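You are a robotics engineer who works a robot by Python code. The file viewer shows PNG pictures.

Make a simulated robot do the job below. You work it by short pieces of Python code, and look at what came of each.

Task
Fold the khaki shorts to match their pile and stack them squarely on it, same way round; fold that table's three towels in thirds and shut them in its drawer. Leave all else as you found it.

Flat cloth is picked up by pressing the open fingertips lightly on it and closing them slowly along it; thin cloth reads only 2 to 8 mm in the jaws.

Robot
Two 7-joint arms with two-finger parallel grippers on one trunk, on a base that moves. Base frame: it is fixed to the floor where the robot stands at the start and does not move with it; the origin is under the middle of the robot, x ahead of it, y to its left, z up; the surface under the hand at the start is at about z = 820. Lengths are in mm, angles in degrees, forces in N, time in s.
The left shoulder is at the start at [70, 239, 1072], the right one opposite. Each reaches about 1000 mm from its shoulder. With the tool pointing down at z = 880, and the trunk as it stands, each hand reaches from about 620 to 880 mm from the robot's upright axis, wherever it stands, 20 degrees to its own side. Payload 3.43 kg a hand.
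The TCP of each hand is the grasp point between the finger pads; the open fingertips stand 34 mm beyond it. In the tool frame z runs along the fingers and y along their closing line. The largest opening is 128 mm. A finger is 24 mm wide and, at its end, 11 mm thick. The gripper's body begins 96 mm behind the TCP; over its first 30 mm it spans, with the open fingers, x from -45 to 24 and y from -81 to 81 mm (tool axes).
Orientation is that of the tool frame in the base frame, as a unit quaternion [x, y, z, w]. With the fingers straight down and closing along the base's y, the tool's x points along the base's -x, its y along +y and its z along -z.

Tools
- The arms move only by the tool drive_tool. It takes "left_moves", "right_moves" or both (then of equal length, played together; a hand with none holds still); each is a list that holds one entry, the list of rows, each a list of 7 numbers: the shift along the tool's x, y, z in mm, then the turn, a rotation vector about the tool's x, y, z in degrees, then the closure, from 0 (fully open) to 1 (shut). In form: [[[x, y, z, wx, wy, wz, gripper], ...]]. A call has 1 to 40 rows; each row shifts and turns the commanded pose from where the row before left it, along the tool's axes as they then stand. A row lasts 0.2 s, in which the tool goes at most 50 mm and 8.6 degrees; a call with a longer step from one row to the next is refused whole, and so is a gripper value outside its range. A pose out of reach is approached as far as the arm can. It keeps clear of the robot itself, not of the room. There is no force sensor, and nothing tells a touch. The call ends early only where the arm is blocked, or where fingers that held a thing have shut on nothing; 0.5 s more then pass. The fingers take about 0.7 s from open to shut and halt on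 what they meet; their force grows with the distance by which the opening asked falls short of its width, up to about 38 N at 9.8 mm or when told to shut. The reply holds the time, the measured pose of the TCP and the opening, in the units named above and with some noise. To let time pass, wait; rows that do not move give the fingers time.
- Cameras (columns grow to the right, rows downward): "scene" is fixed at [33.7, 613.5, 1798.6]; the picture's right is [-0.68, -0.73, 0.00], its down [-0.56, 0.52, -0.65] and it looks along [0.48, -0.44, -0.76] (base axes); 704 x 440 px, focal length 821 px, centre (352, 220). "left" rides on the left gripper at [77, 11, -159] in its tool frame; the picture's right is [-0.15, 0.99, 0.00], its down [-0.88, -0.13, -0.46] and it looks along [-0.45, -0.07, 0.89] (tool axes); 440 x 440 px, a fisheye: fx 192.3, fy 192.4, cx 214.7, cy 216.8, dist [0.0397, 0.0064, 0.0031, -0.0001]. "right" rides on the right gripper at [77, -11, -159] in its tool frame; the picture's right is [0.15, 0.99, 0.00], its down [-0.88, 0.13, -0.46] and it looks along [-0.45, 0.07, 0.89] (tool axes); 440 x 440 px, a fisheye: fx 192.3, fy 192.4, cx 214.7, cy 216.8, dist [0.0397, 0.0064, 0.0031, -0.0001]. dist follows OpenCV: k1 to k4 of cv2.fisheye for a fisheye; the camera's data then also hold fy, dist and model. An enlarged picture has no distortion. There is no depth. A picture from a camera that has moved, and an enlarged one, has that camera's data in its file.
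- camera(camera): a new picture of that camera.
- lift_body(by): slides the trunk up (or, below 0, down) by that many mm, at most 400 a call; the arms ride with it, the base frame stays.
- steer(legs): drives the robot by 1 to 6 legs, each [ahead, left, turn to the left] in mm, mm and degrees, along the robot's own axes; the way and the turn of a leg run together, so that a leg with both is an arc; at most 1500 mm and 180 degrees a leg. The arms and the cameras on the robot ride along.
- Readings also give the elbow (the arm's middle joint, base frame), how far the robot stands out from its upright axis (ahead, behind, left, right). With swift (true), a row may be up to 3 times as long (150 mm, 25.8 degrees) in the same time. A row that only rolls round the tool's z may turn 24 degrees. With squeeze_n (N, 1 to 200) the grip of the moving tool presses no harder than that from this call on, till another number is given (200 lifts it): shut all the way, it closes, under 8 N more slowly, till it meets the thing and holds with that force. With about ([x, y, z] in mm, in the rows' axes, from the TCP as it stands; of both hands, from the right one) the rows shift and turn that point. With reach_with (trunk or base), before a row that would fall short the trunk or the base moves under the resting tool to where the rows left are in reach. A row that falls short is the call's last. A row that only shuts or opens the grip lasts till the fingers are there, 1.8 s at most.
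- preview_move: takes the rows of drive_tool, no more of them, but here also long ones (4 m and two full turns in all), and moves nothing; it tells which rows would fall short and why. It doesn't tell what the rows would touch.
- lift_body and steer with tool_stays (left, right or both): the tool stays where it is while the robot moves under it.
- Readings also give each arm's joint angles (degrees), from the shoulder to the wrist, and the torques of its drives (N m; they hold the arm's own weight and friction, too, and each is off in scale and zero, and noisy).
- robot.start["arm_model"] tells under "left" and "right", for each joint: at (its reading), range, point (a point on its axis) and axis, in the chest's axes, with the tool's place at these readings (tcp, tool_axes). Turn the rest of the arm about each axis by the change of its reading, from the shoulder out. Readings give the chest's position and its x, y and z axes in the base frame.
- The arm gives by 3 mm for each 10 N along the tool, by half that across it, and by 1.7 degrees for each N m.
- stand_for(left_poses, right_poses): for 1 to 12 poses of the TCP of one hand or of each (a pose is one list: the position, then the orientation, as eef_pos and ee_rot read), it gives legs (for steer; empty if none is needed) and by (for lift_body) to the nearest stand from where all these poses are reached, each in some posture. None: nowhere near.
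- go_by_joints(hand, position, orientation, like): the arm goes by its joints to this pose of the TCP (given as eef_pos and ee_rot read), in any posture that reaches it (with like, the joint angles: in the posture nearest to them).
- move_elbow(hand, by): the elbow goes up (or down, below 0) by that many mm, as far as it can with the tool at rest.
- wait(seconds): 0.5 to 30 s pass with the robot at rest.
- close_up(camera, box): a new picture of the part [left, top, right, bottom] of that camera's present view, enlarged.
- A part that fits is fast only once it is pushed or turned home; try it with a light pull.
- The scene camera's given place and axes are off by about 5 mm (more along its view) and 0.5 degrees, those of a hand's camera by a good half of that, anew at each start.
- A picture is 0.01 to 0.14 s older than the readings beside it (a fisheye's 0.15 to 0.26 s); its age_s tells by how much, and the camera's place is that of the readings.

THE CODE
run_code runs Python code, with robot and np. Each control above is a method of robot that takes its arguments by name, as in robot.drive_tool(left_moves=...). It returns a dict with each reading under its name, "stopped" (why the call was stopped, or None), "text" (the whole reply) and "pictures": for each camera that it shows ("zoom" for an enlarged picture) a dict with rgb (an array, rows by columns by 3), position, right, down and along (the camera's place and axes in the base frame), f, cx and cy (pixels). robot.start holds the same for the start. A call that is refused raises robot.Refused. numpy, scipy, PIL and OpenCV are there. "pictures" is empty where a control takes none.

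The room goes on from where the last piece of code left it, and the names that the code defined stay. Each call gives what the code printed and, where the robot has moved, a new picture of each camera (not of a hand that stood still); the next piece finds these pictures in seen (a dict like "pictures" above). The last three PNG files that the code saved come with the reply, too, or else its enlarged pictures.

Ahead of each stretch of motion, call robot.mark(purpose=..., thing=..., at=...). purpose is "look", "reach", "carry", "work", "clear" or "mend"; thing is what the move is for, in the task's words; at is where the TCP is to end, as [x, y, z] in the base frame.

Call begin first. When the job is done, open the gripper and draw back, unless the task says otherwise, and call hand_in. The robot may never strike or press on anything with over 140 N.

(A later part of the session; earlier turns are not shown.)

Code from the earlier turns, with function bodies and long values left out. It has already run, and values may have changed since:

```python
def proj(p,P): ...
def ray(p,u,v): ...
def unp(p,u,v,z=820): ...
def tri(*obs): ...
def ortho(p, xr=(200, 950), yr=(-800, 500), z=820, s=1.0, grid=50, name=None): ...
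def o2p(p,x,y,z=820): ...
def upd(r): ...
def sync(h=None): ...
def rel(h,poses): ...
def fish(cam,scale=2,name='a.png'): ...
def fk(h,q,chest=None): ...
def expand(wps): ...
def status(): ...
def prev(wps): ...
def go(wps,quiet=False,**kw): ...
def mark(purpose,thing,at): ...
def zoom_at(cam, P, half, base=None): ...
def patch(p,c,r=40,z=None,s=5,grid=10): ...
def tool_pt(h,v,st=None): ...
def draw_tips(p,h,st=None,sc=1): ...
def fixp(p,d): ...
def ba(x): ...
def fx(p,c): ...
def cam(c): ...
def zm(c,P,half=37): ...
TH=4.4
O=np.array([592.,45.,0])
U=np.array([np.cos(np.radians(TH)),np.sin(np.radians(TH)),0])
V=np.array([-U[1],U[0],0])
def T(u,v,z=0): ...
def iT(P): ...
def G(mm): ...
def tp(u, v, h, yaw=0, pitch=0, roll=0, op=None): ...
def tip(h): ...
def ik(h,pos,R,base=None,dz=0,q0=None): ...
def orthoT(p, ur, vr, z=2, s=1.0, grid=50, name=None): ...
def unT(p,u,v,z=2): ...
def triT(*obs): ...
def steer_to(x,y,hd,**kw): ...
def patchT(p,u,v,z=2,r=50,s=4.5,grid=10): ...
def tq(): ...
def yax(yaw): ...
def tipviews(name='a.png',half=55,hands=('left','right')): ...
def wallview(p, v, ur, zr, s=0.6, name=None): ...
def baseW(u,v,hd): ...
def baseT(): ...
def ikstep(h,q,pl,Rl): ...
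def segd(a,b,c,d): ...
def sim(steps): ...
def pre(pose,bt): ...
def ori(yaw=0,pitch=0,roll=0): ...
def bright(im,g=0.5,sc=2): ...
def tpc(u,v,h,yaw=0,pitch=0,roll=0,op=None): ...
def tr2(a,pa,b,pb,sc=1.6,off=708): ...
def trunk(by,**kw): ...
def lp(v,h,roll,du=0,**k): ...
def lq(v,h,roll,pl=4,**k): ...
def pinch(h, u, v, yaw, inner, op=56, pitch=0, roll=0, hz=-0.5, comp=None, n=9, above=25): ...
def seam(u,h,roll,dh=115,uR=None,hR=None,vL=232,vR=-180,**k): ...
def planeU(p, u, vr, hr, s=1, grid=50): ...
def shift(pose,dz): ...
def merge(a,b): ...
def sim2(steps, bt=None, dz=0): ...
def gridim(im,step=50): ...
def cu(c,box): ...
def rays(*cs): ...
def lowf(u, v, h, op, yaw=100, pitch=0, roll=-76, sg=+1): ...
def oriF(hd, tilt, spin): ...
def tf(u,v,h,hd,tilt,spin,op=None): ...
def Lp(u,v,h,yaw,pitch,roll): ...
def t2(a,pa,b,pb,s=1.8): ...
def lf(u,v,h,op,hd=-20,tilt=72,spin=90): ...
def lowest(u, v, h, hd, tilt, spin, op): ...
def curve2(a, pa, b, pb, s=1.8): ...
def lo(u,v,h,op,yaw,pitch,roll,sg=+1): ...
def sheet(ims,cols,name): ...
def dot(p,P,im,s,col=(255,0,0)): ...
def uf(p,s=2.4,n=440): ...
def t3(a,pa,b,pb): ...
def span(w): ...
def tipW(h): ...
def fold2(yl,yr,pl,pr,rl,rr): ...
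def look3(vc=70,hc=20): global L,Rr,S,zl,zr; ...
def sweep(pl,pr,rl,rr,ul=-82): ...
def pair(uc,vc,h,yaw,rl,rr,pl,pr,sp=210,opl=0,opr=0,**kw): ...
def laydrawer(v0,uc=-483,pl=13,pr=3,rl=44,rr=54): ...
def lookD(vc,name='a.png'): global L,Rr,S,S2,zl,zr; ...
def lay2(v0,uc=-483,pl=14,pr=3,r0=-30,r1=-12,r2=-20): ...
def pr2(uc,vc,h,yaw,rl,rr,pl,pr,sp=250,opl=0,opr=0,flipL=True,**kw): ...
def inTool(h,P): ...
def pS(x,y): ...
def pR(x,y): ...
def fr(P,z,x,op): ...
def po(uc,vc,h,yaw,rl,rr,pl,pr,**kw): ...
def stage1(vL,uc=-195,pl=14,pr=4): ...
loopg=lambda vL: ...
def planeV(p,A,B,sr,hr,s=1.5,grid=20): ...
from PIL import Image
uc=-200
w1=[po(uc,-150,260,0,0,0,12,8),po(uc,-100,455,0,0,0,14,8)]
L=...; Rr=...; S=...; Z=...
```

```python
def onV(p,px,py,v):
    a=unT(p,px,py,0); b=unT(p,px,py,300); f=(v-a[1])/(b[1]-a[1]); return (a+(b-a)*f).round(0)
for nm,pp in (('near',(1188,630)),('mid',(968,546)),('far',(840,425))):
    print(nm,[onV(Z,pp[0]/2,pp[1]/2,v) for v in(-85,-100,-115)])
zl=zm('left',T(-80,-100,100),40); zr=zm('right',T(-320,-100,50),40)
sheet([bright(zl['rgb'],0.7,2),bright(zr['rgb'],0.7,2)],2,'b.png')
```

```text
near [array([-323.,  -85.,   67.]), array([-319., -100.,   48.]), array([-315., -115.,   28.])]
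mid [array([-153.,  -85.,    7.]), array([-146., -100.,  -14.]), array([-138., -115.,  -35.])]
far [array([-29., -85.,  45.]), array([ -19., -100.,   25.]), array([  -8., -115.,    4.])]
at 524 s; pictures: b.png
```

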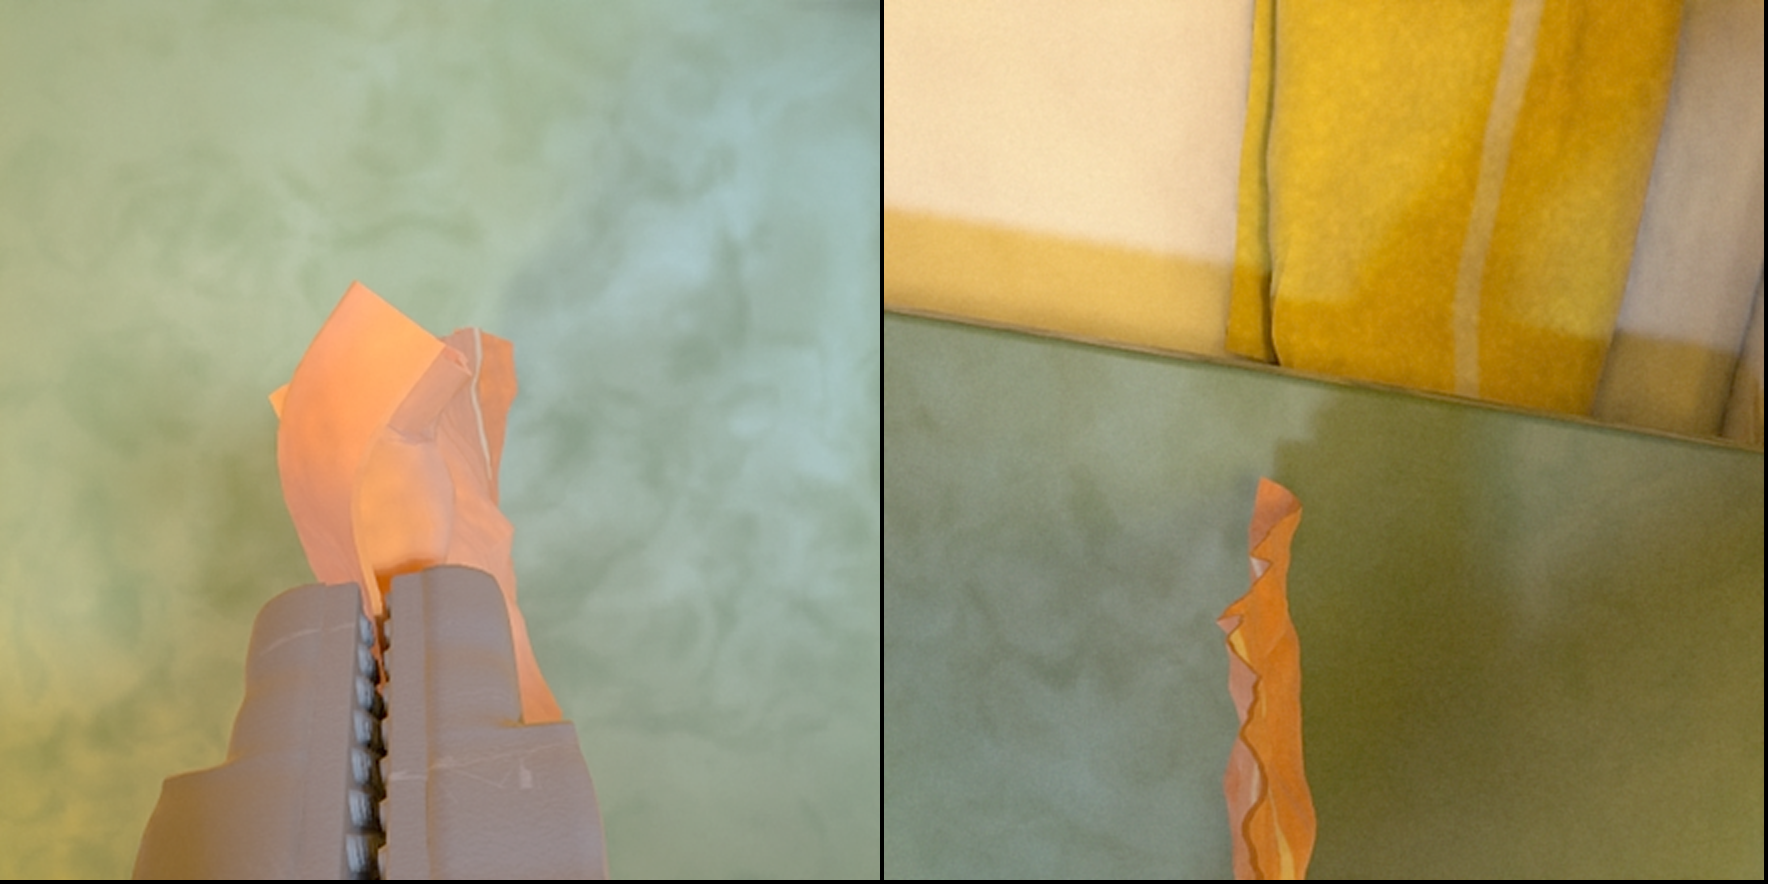

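```python
dv=60
w2=[po(uc,-200+dv,412,0,-6,0,16,8),po(uc,-262+dv,392,0,-12,-3,18,8,v=35),po(uc,-305+dv,340,0,-15,-5,18,8,v=35),po(uc,-342+dv,294,0,-15,-5,18,8,v=30)]
if prev(w2):
    mark('work','orange towel',w2[-1]['right'][0]); go(w2)
    S=cam('scene'); L=cam('left'); Rr=cam('right')
    Z=zm('scene',T(-190,-230,80),130)
    Image.fromarray(Z['rgb']).resize((1408,880),Image.LANCZOS).save('z.png')
    ur=(-360,20); vr=(-400,-60)
    sheet([orthoT(p,ur,vr,z=3,s=1.6,grid=20) for p in(Z,L,Rr)],3,'a.png')
```

```text
8 rows: every row is in reach
left [511.9, -236.2, 1149.2] err [ 0.1 -0.6  0.3] 0.5 open 2.0 elbow [224.0, 86.0, 1379.0] q [105.8, 12.9, -103.8, 67.5, 98.2, -65.7, -112.7]
right [302.8, -259.5, 1147.7] err [ 2.2 -2.2 -1.5] 0.2 open 2.0 elbow [139.0, -554.0, 1421.0] q [111.9, 17.9, -101.7, 101.1, 100.1, -83.7, 70.4]
chest [-278.0, -169.6, 1270.9] base [-284.1, -171.0, -5.8] t 527.6
at 528 s; pictures: scene, right, left, z.png, a.png
```

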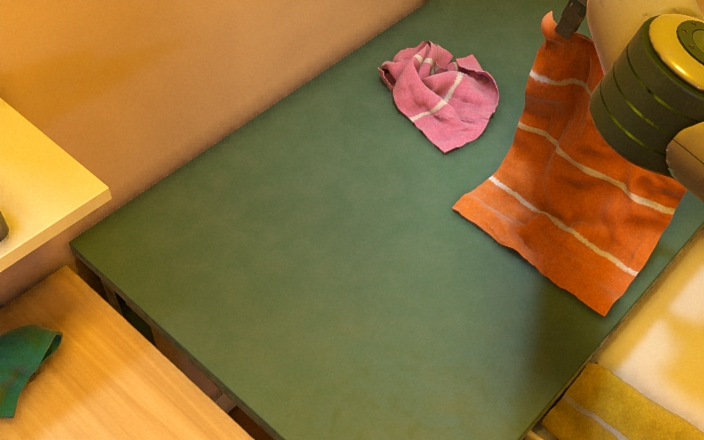

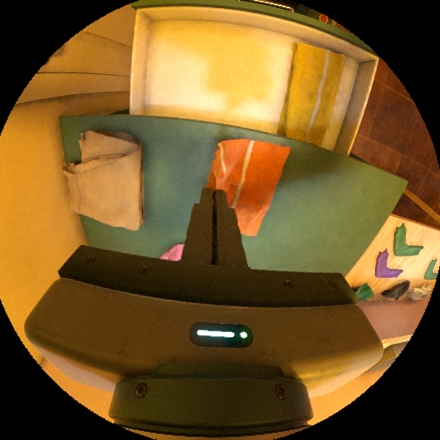

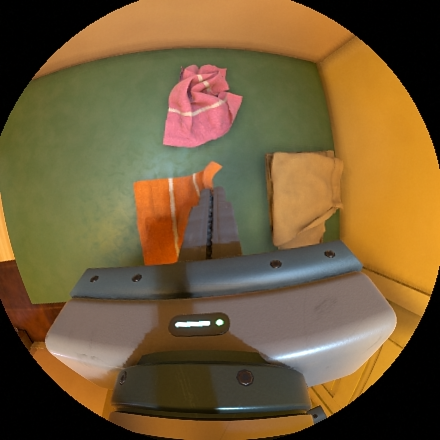

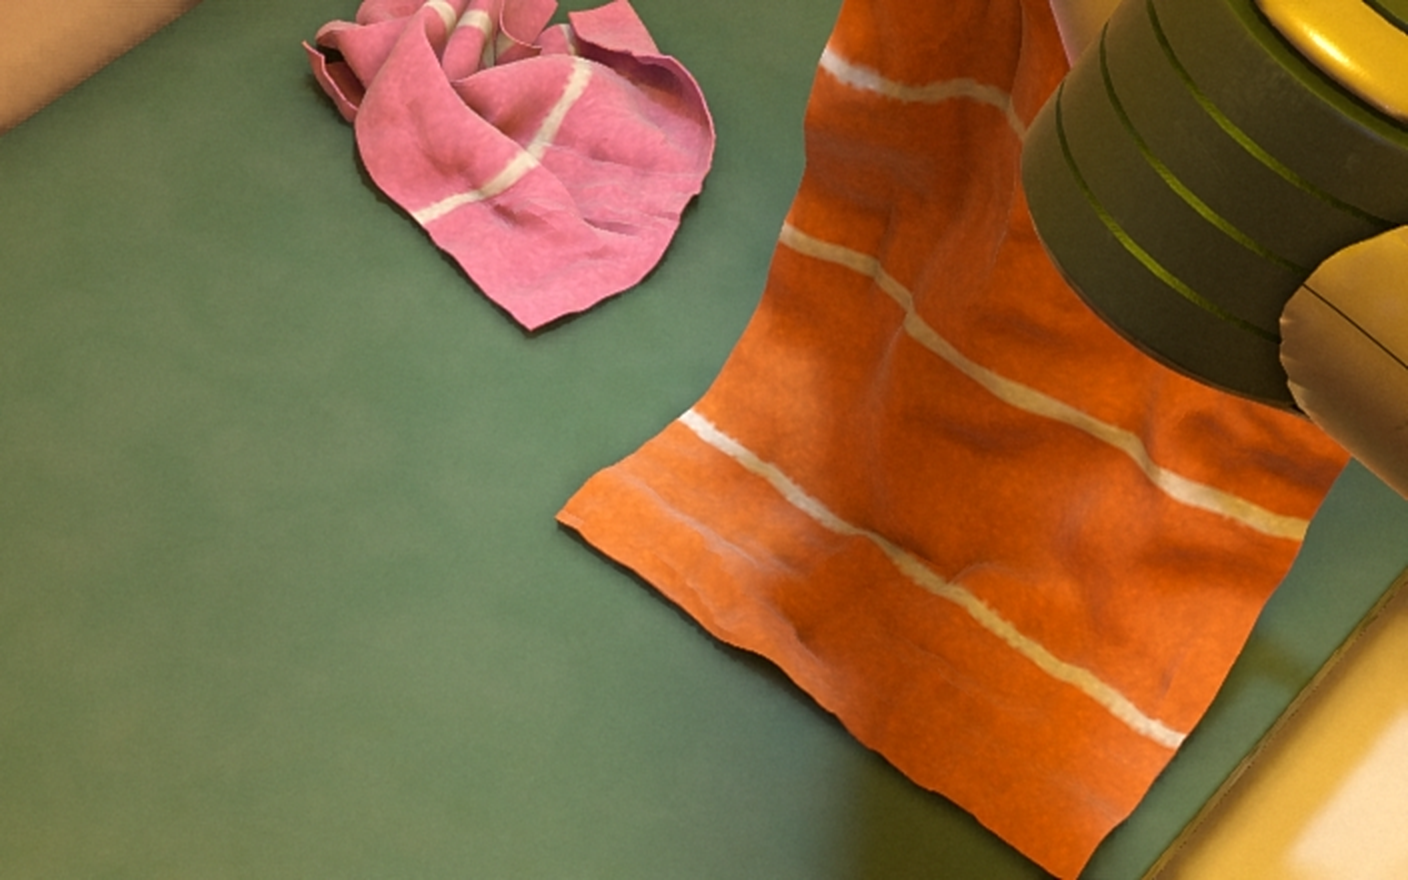

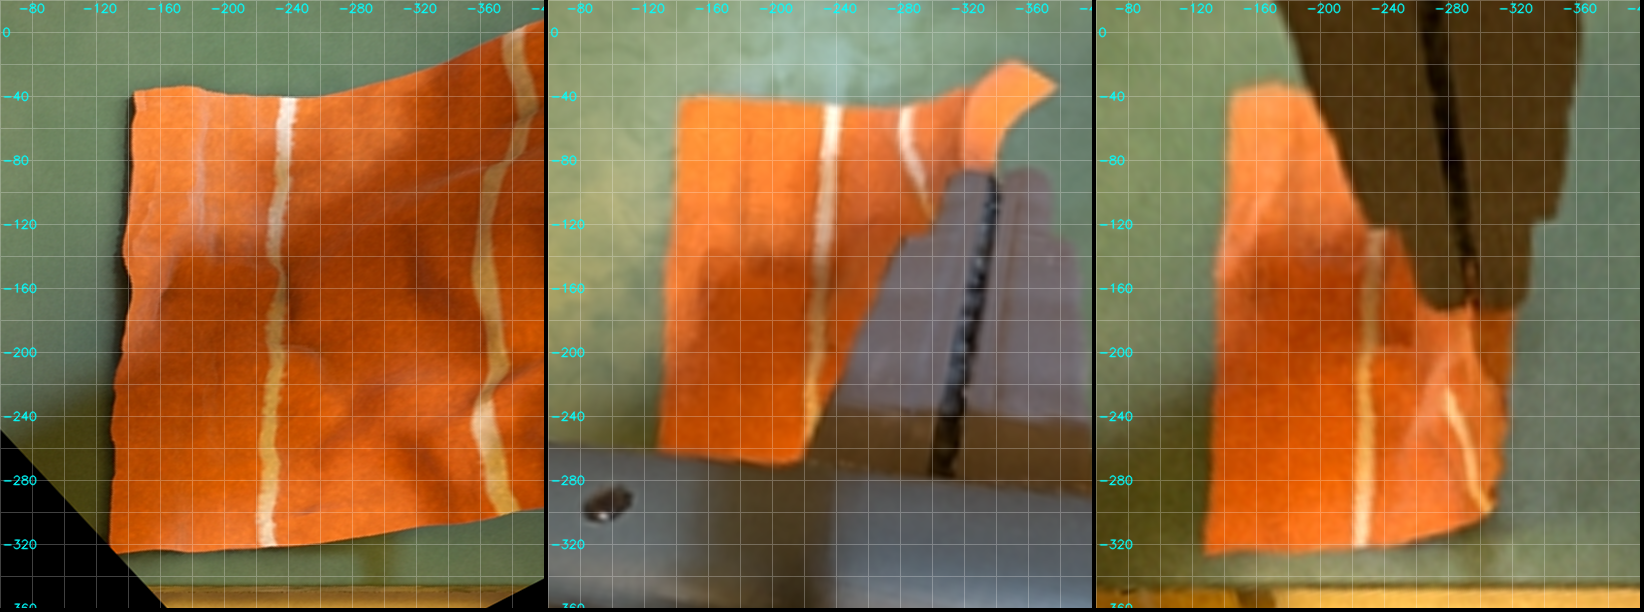

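```python
w3=[po(-196,-215,232,-2,-8,0,16,8,v=35),po(-191,-125,140,-3,0,0,13,8,v=35)]
w4=[po(-188,-45,55,-3,0,0,11,8,v=35),po(-186,-2,15,-3,0,0,10,8,v=25)]
sim([('arms',w3+w4)]); prev(w3+w4)
```

```text
gap 58 vmin -613 | l e0 q[103, 17, -108, 70, 96, -67, -118] el[-353, 95, 532] | r e0 q[106, 11, -102, 99, 97, -77, 78] el[-463, -521, 558]
  gap 40 vmin -563 | l e0 q[98, 21, -113, 71, 93, -66, -123] el[-350, 126, 492] | r e0 q[98, -2, -106, 90, 91, -73, 84] el[-434, -429, 499]
  gap 38 vmin -472 | l e0 q[91, 27, -115, 70, 91, -61, -129] el[-356, 173, 444] | r e0 q[90, -13, -110, 76, 87, -69, 84] el[-433, -342, 434]
  gap 34 vmin -461 | l e0 q[88, 30, -115, 67, 91, -58, -133] el[-362, 192, 420] | r e0 q[85, -20, -112, 65, 86, -68, 81] el[-445, -292, 399]
14 rows: every row is in reach
at 529 s; pictures: scene
```

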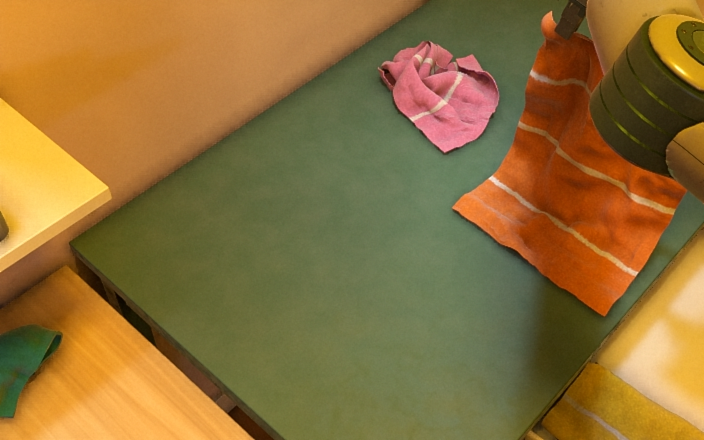

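```python
mark('work','orange towel',w4[0]['right'][0]); go(w3+w4[:1])
def lookO(vc=-170,uc_=-185,hv=210):
    global S,L,Rr,Z
    L=cam('left'); Rr=cam('right'); Z=zm('scene',T(uc_,vc,20),135)
    Image.fromarray(Z['rgb']).resize((1408,880),Image.LANCZOS).save('z.png')
    ur=(uc_-185,uc_+195); vr=(vc-hv,vc+hv)
    sheet([orthoT(p,ur,vr,z=5,s=1.5,grid=20) for p in(Z,L,Rr)],3,'a.png')
lookO(-150)
```

```text
left [510.1, -10.5, 909.6] err [-0.4  1.3 -1.1] 0.4 open 2.0 elbow [218.0, 193.0, 1265.0] q [91.1, 27.5, -114.2, 70.1, 90.1, -60.6, -128.2]
right [297.0, -18.4, 908.8] err [ 2.7 -1.3 -1.5] 0.5 open 2.0 elbow [182.0, -329.0, 1260.0] q [90.1, -13.1, -111.0, 75.5, 86.8, -68.8, 83.7]
chest [-278.3, -166.4, 1270.7] base [-284.1, -170.9, -5.8] t 531.6
at 532 s; pictures: scene, right, left, z.png, a.png
```

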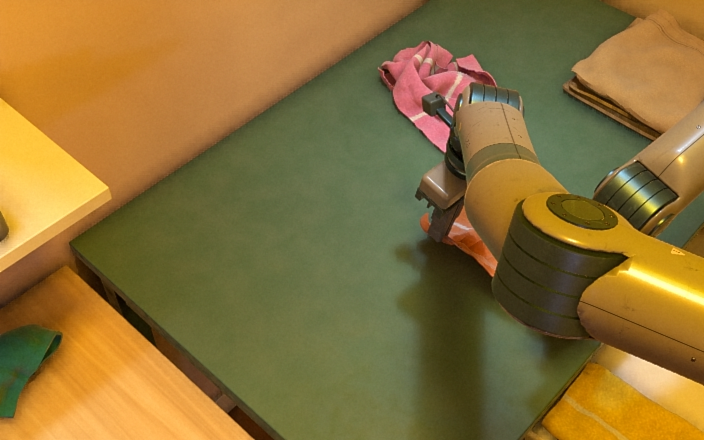

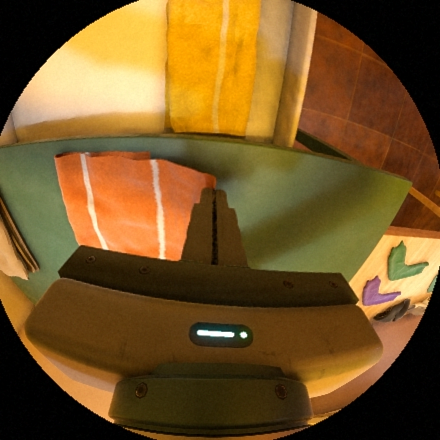

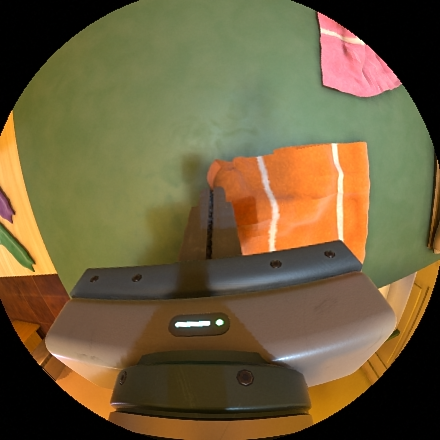

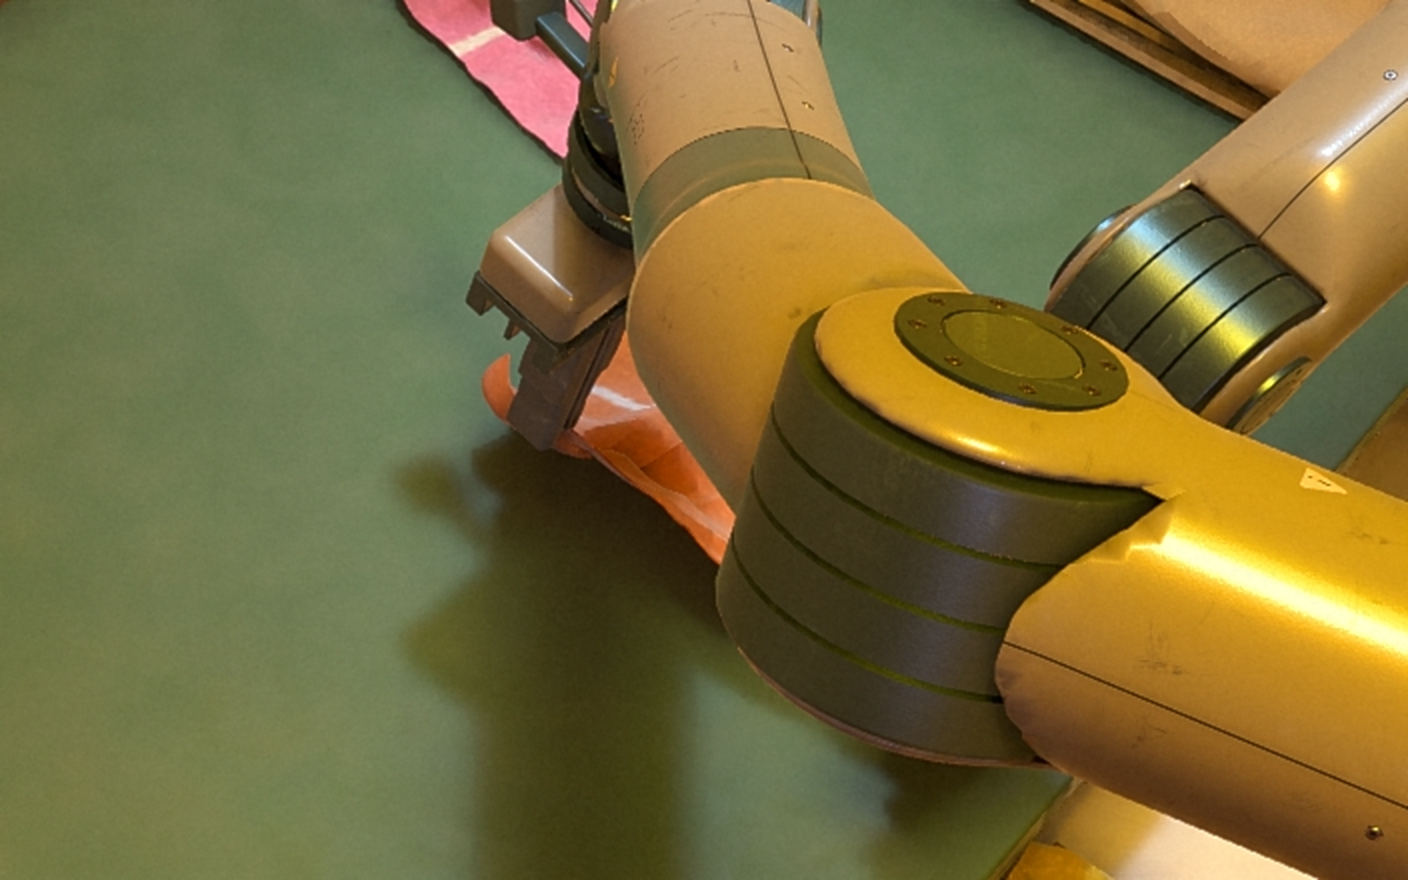

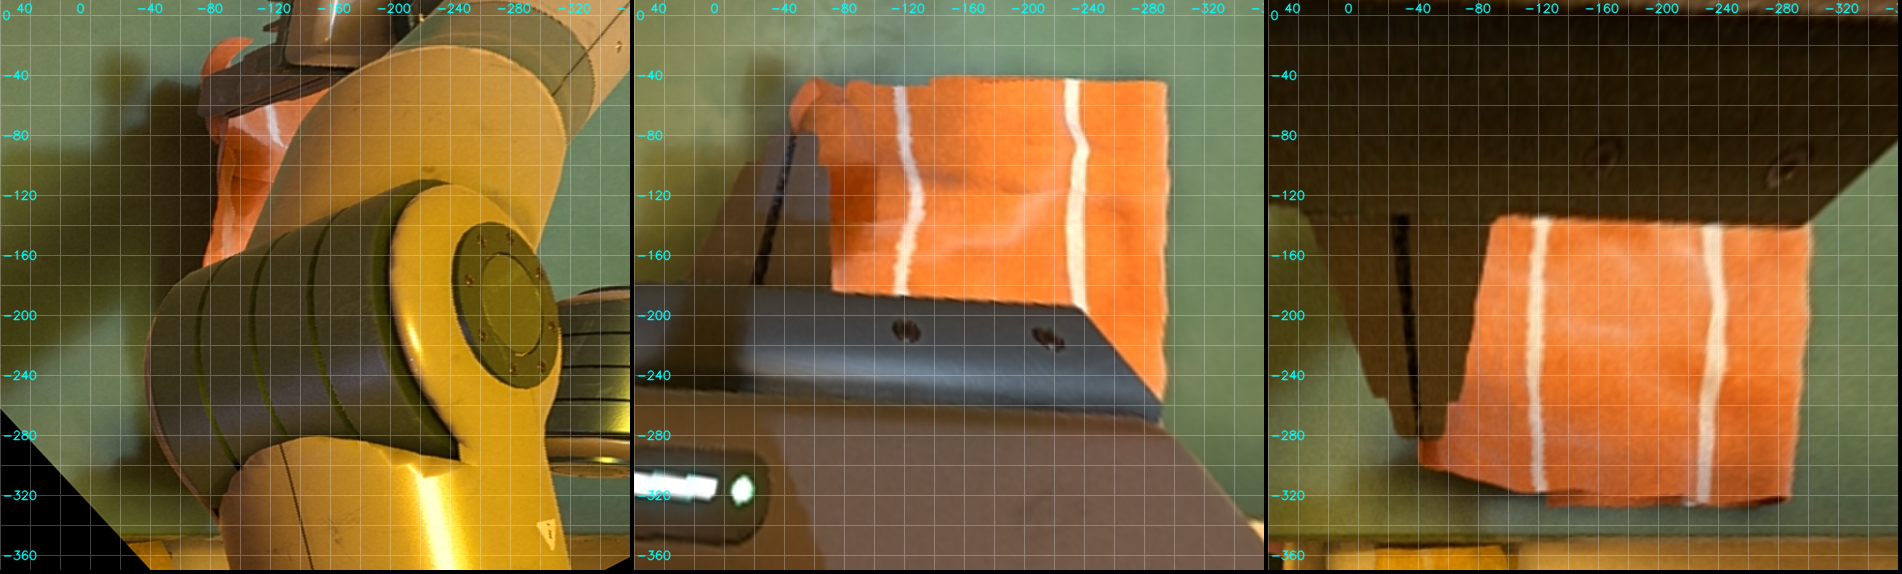

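```python
w5=[po(-187,-18,22,-3,0,0,10,8,v=25),po(-187,-4,8,-3,0,0,10,8,v=15)]
w6=[po(-187,6,8,-3,0,0,10,8,opl=30,opr=30,n=3),po(-187,26,12,-3,0,4,10,8,opl=44,opr=44,n=2),po(-187,30,50,-3,0,6,10,8,opl=44,opr=44,n=1)]
w7=[po(-184,-100,110,-3,0,0,12,8,opl=44,opr=44),pr2(-182,-245,110,-3,0,0,12,6,sp=206,opl=44,opr=44)]
sim([('arms',w5+w6+w7)]); prev(w5+w6+w7)
```

```text
gap 37 vmin -458 | l e0 q[88, 29, -114, 67, 91, -59, -132] el[-358, 185, 422] | r e0 q[86, -17, -112, 69, 86, -68, 83] el[-439, -309, 410]
  gap 35 vmin -458 | l e0 q[87, 29, -115, 67, 90, -58, -133] el[-361, 192, 414] | r e0 q[84, -20, -113, 66, 86, -67, 82] el[-444, -292, 397]
  gap 34 vmin -458 | l e0 q[87, 30, -115, 67, 90, -58, -134] el[-363, 199, 414] | r e0 q[84, -21, -113, 64, 86, -68, 81] el[-447, -282, 395]
  gap 38 vmin -458 | l e0 q[87, 33, -115, 68, 91, -58, -135] el[-367, 214, 418] | r e0 q[84, -21, -112, 64, 86, -65, 81] el[-447, -284, 393]
  gap 48 vmin -458 | l e0 q[91, 34, -114, 71, 92, -61, -135] el[-370, 225, 440] | r e0 q[87, -19, -109, 68, 87, -65, 83] el[-441, -296, 416]
  gap 38 vmin -464 | l e0 q[95, 22, -113, 68, 92, -65, -126] el[-349, 138, 470] | r e0 q[96, -5, -108, 85, 89, -71, 83] el[-430, -400, 479]
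  gap 23 vmin -592 | l e0 q[92, 4, -111, 51, 95, -69, -125] el[-351, 2, 451] | r e0 q[97, 12, -110, 95, 90, -69, 75] el[-453, -527, 486]
18 rows: every row is in reach
at 532 s; pictures: scene
```

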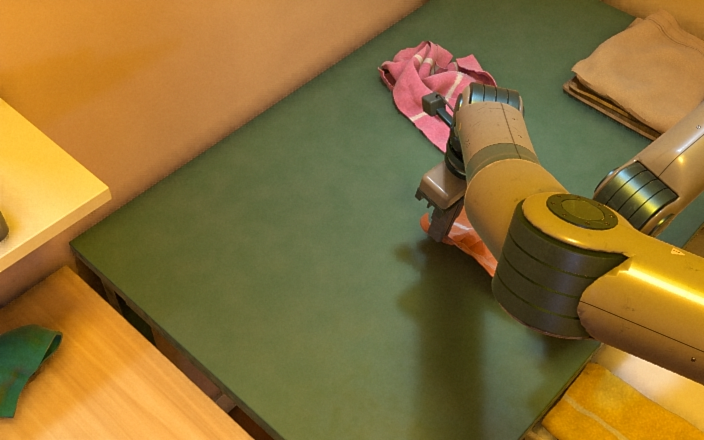

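```python
w5=[po(-187,-20,24,-3,0,0,10,8,v=25),po(-187,-7,8,-3,0,0,10,8,v=15)]
mark('work','orange towel',w5[-1]['right'][0]); go(w5)
lookO(-150)
zl=zm('left',T(-60,-170,5),70); zr=zm('right',T(-315,-170,5),70)
sheet([bright(zl['rgb'],0.8,2),bright(zr['rgb'],0.8,2)],2,'z.png')
```

```text
left [509.8, 27.3, 862.5] err [ 0.6  1.1 -1.1] 0.6 open 2.0 elbow [213.0, 204.0, 1238.0] q [87.2, 28.9, -115.1, 65.9, 91.4, -57.8, -133.6]
right [295.1, 20.2, 861.3] err [ 2.7 -0.7 -2. ] 0.3 open 2.0 elbow [167.0, -285.0, 1218.0] q [84.2, -19.2, -112.7, 65.6, 84.8, -67.5, 81.4]
chest [-278.4, -166.4, 1270.1] base [-284.1, -171.0, -5.8] t 533.0
at 533 s; pictures: scene, right, left, a.png, z.png
```

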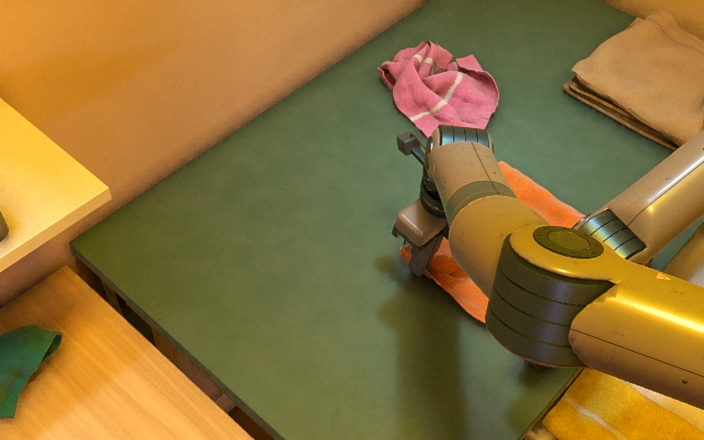

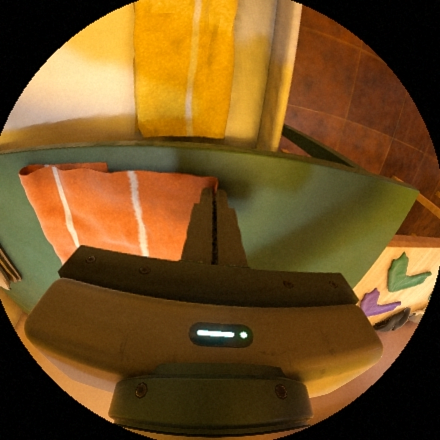

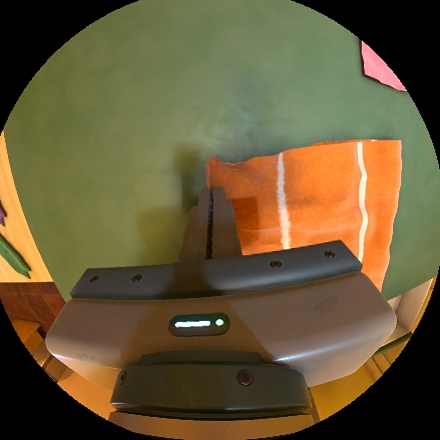

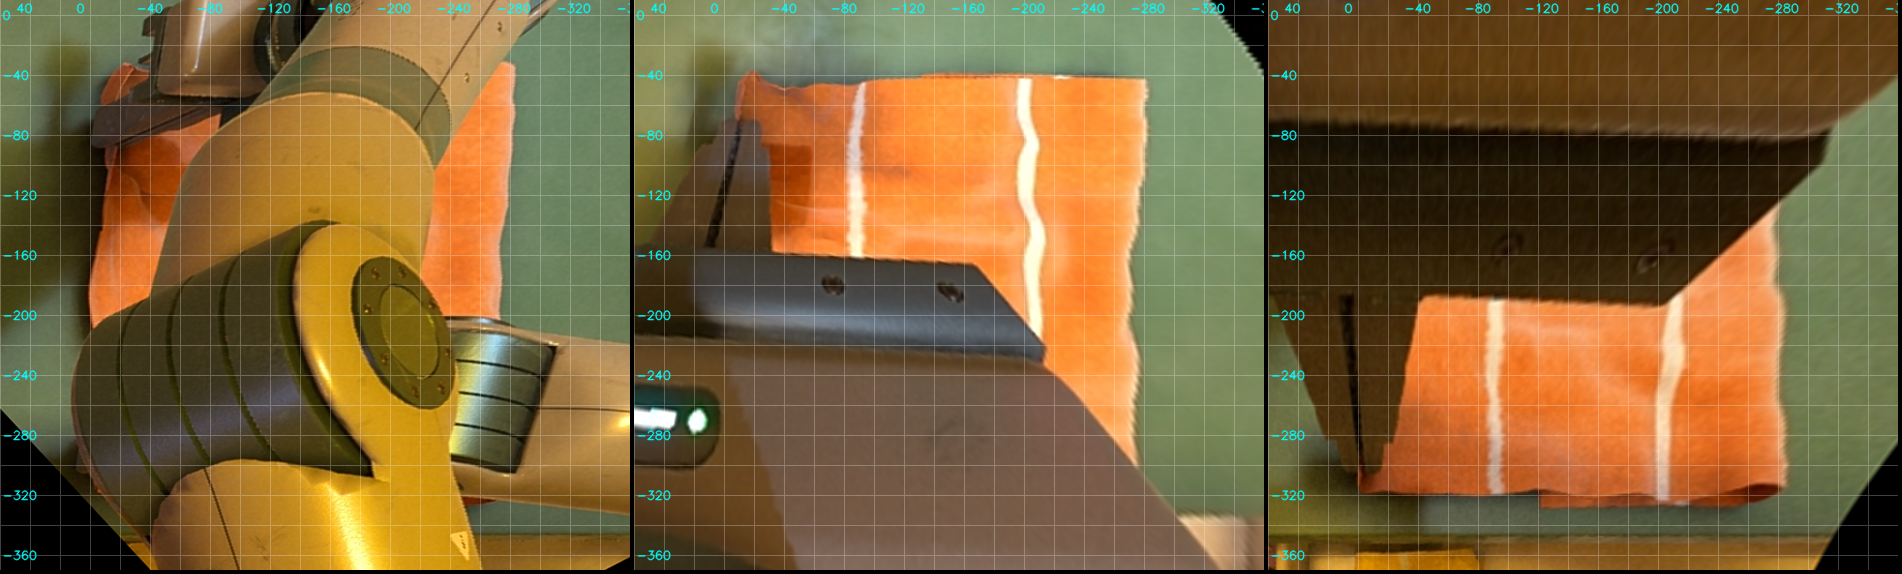

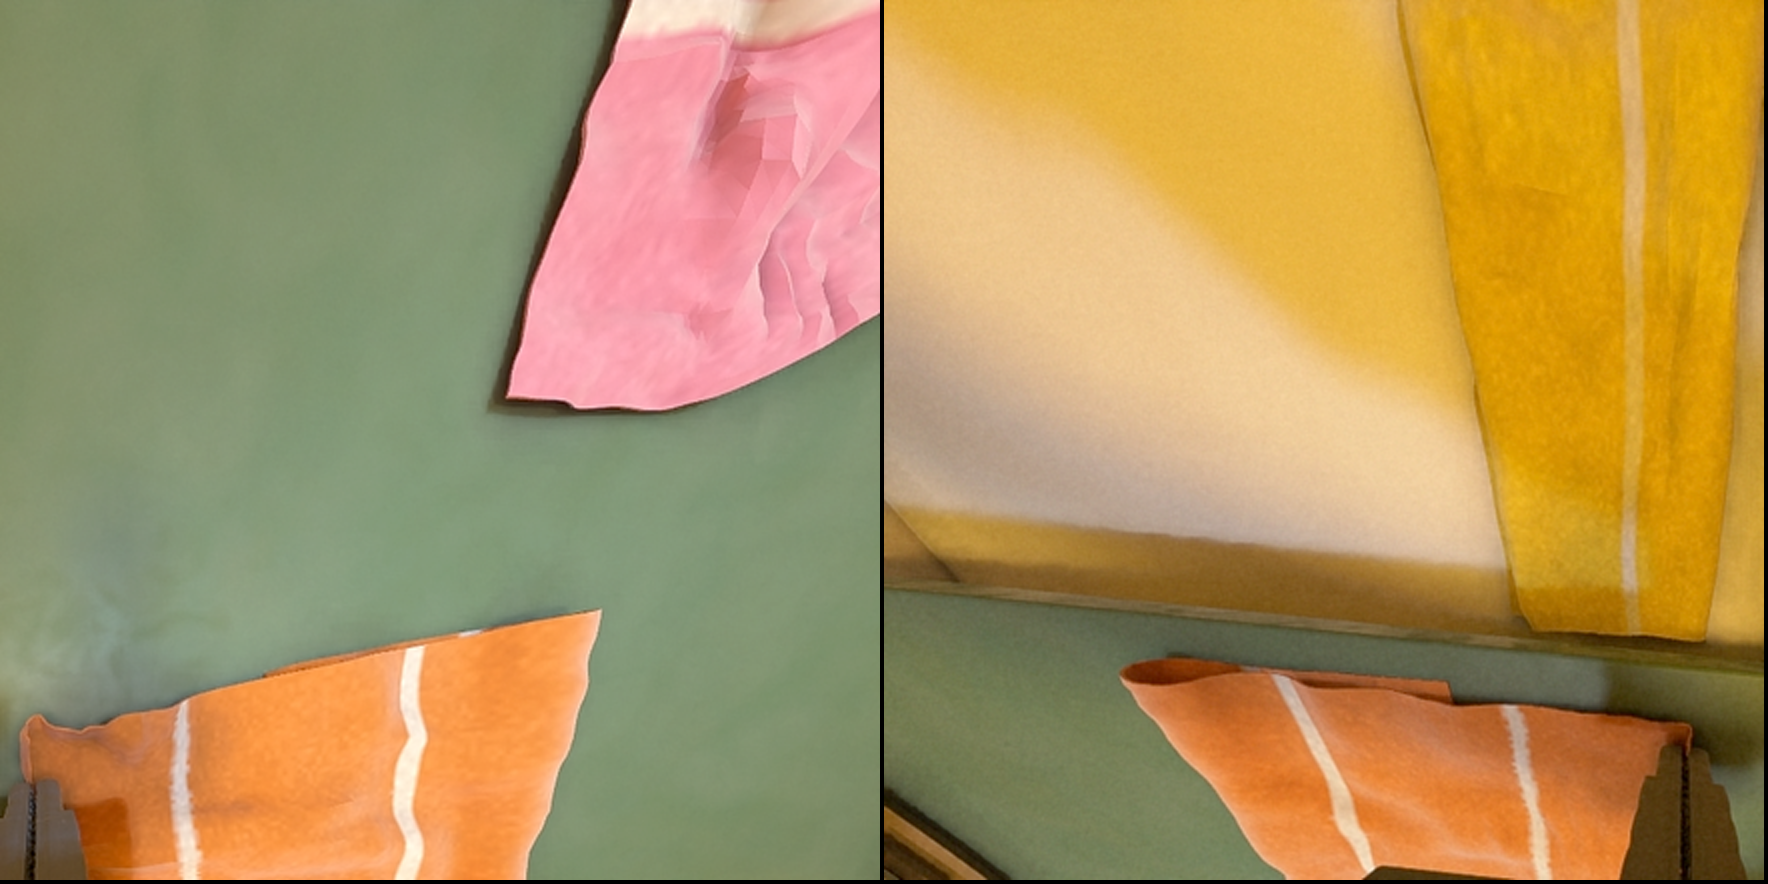

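```python
w6=[po(-187,-1,8,-3,0,0,10,8,opl=30,opr=30,n=3),po(-187,24,11,-3,0,4,10,8,opl=44,opr=44,n=2),po(-187,28,50,-3,0,6,10,8,opl=44,opr=44,n=1)]
w7=[po(-184,-70,110,-3,0,0,12,8,opl=44,opr=44),pr2(-182,-200,110,-3,0,0,12,6,sp=208,opl=44,opr=44)]
mark('clear','orange towel',w6[-1]['right'][0]); go(w6,quiet=True)
mark('reach','orange towel',w7[-1]['right'][0]); go(w7)
lookO(-150)
zl=zm('left',T(-90,-130,5),90); zr=zm('right',T(-300,-130,5),90)
sheet([bright(zl['rgb'],0.8,2),bright(zr['rgb'],0.8,2)],2,'b.png')
```

```text
left [523.2, -167.8, 965.8] err [ 0.4 -1.8  0. ] 0.4 open 43.8 elbow [239.0, 66.0, 1286.0] q [93.6, 10.3, -112.0, 58.3, 94.4, -66.4, -124.1]
right [319.5, -171.9, 963.3] err [ 1.1 -0.9 -1.8] 0.3 open 43.8 elbow [184.9, -475.0, 1306.0] q [96.0, 6.6, -109.3, 91.3, 89.2, -70.3, 77.7]
chest [-278.1, -168.9, 1271.0] base [-284.1, -171.0, -5.8] t 537.8
at 538 s; pictures: scene, right, left, z.png, a.png, b.png
```

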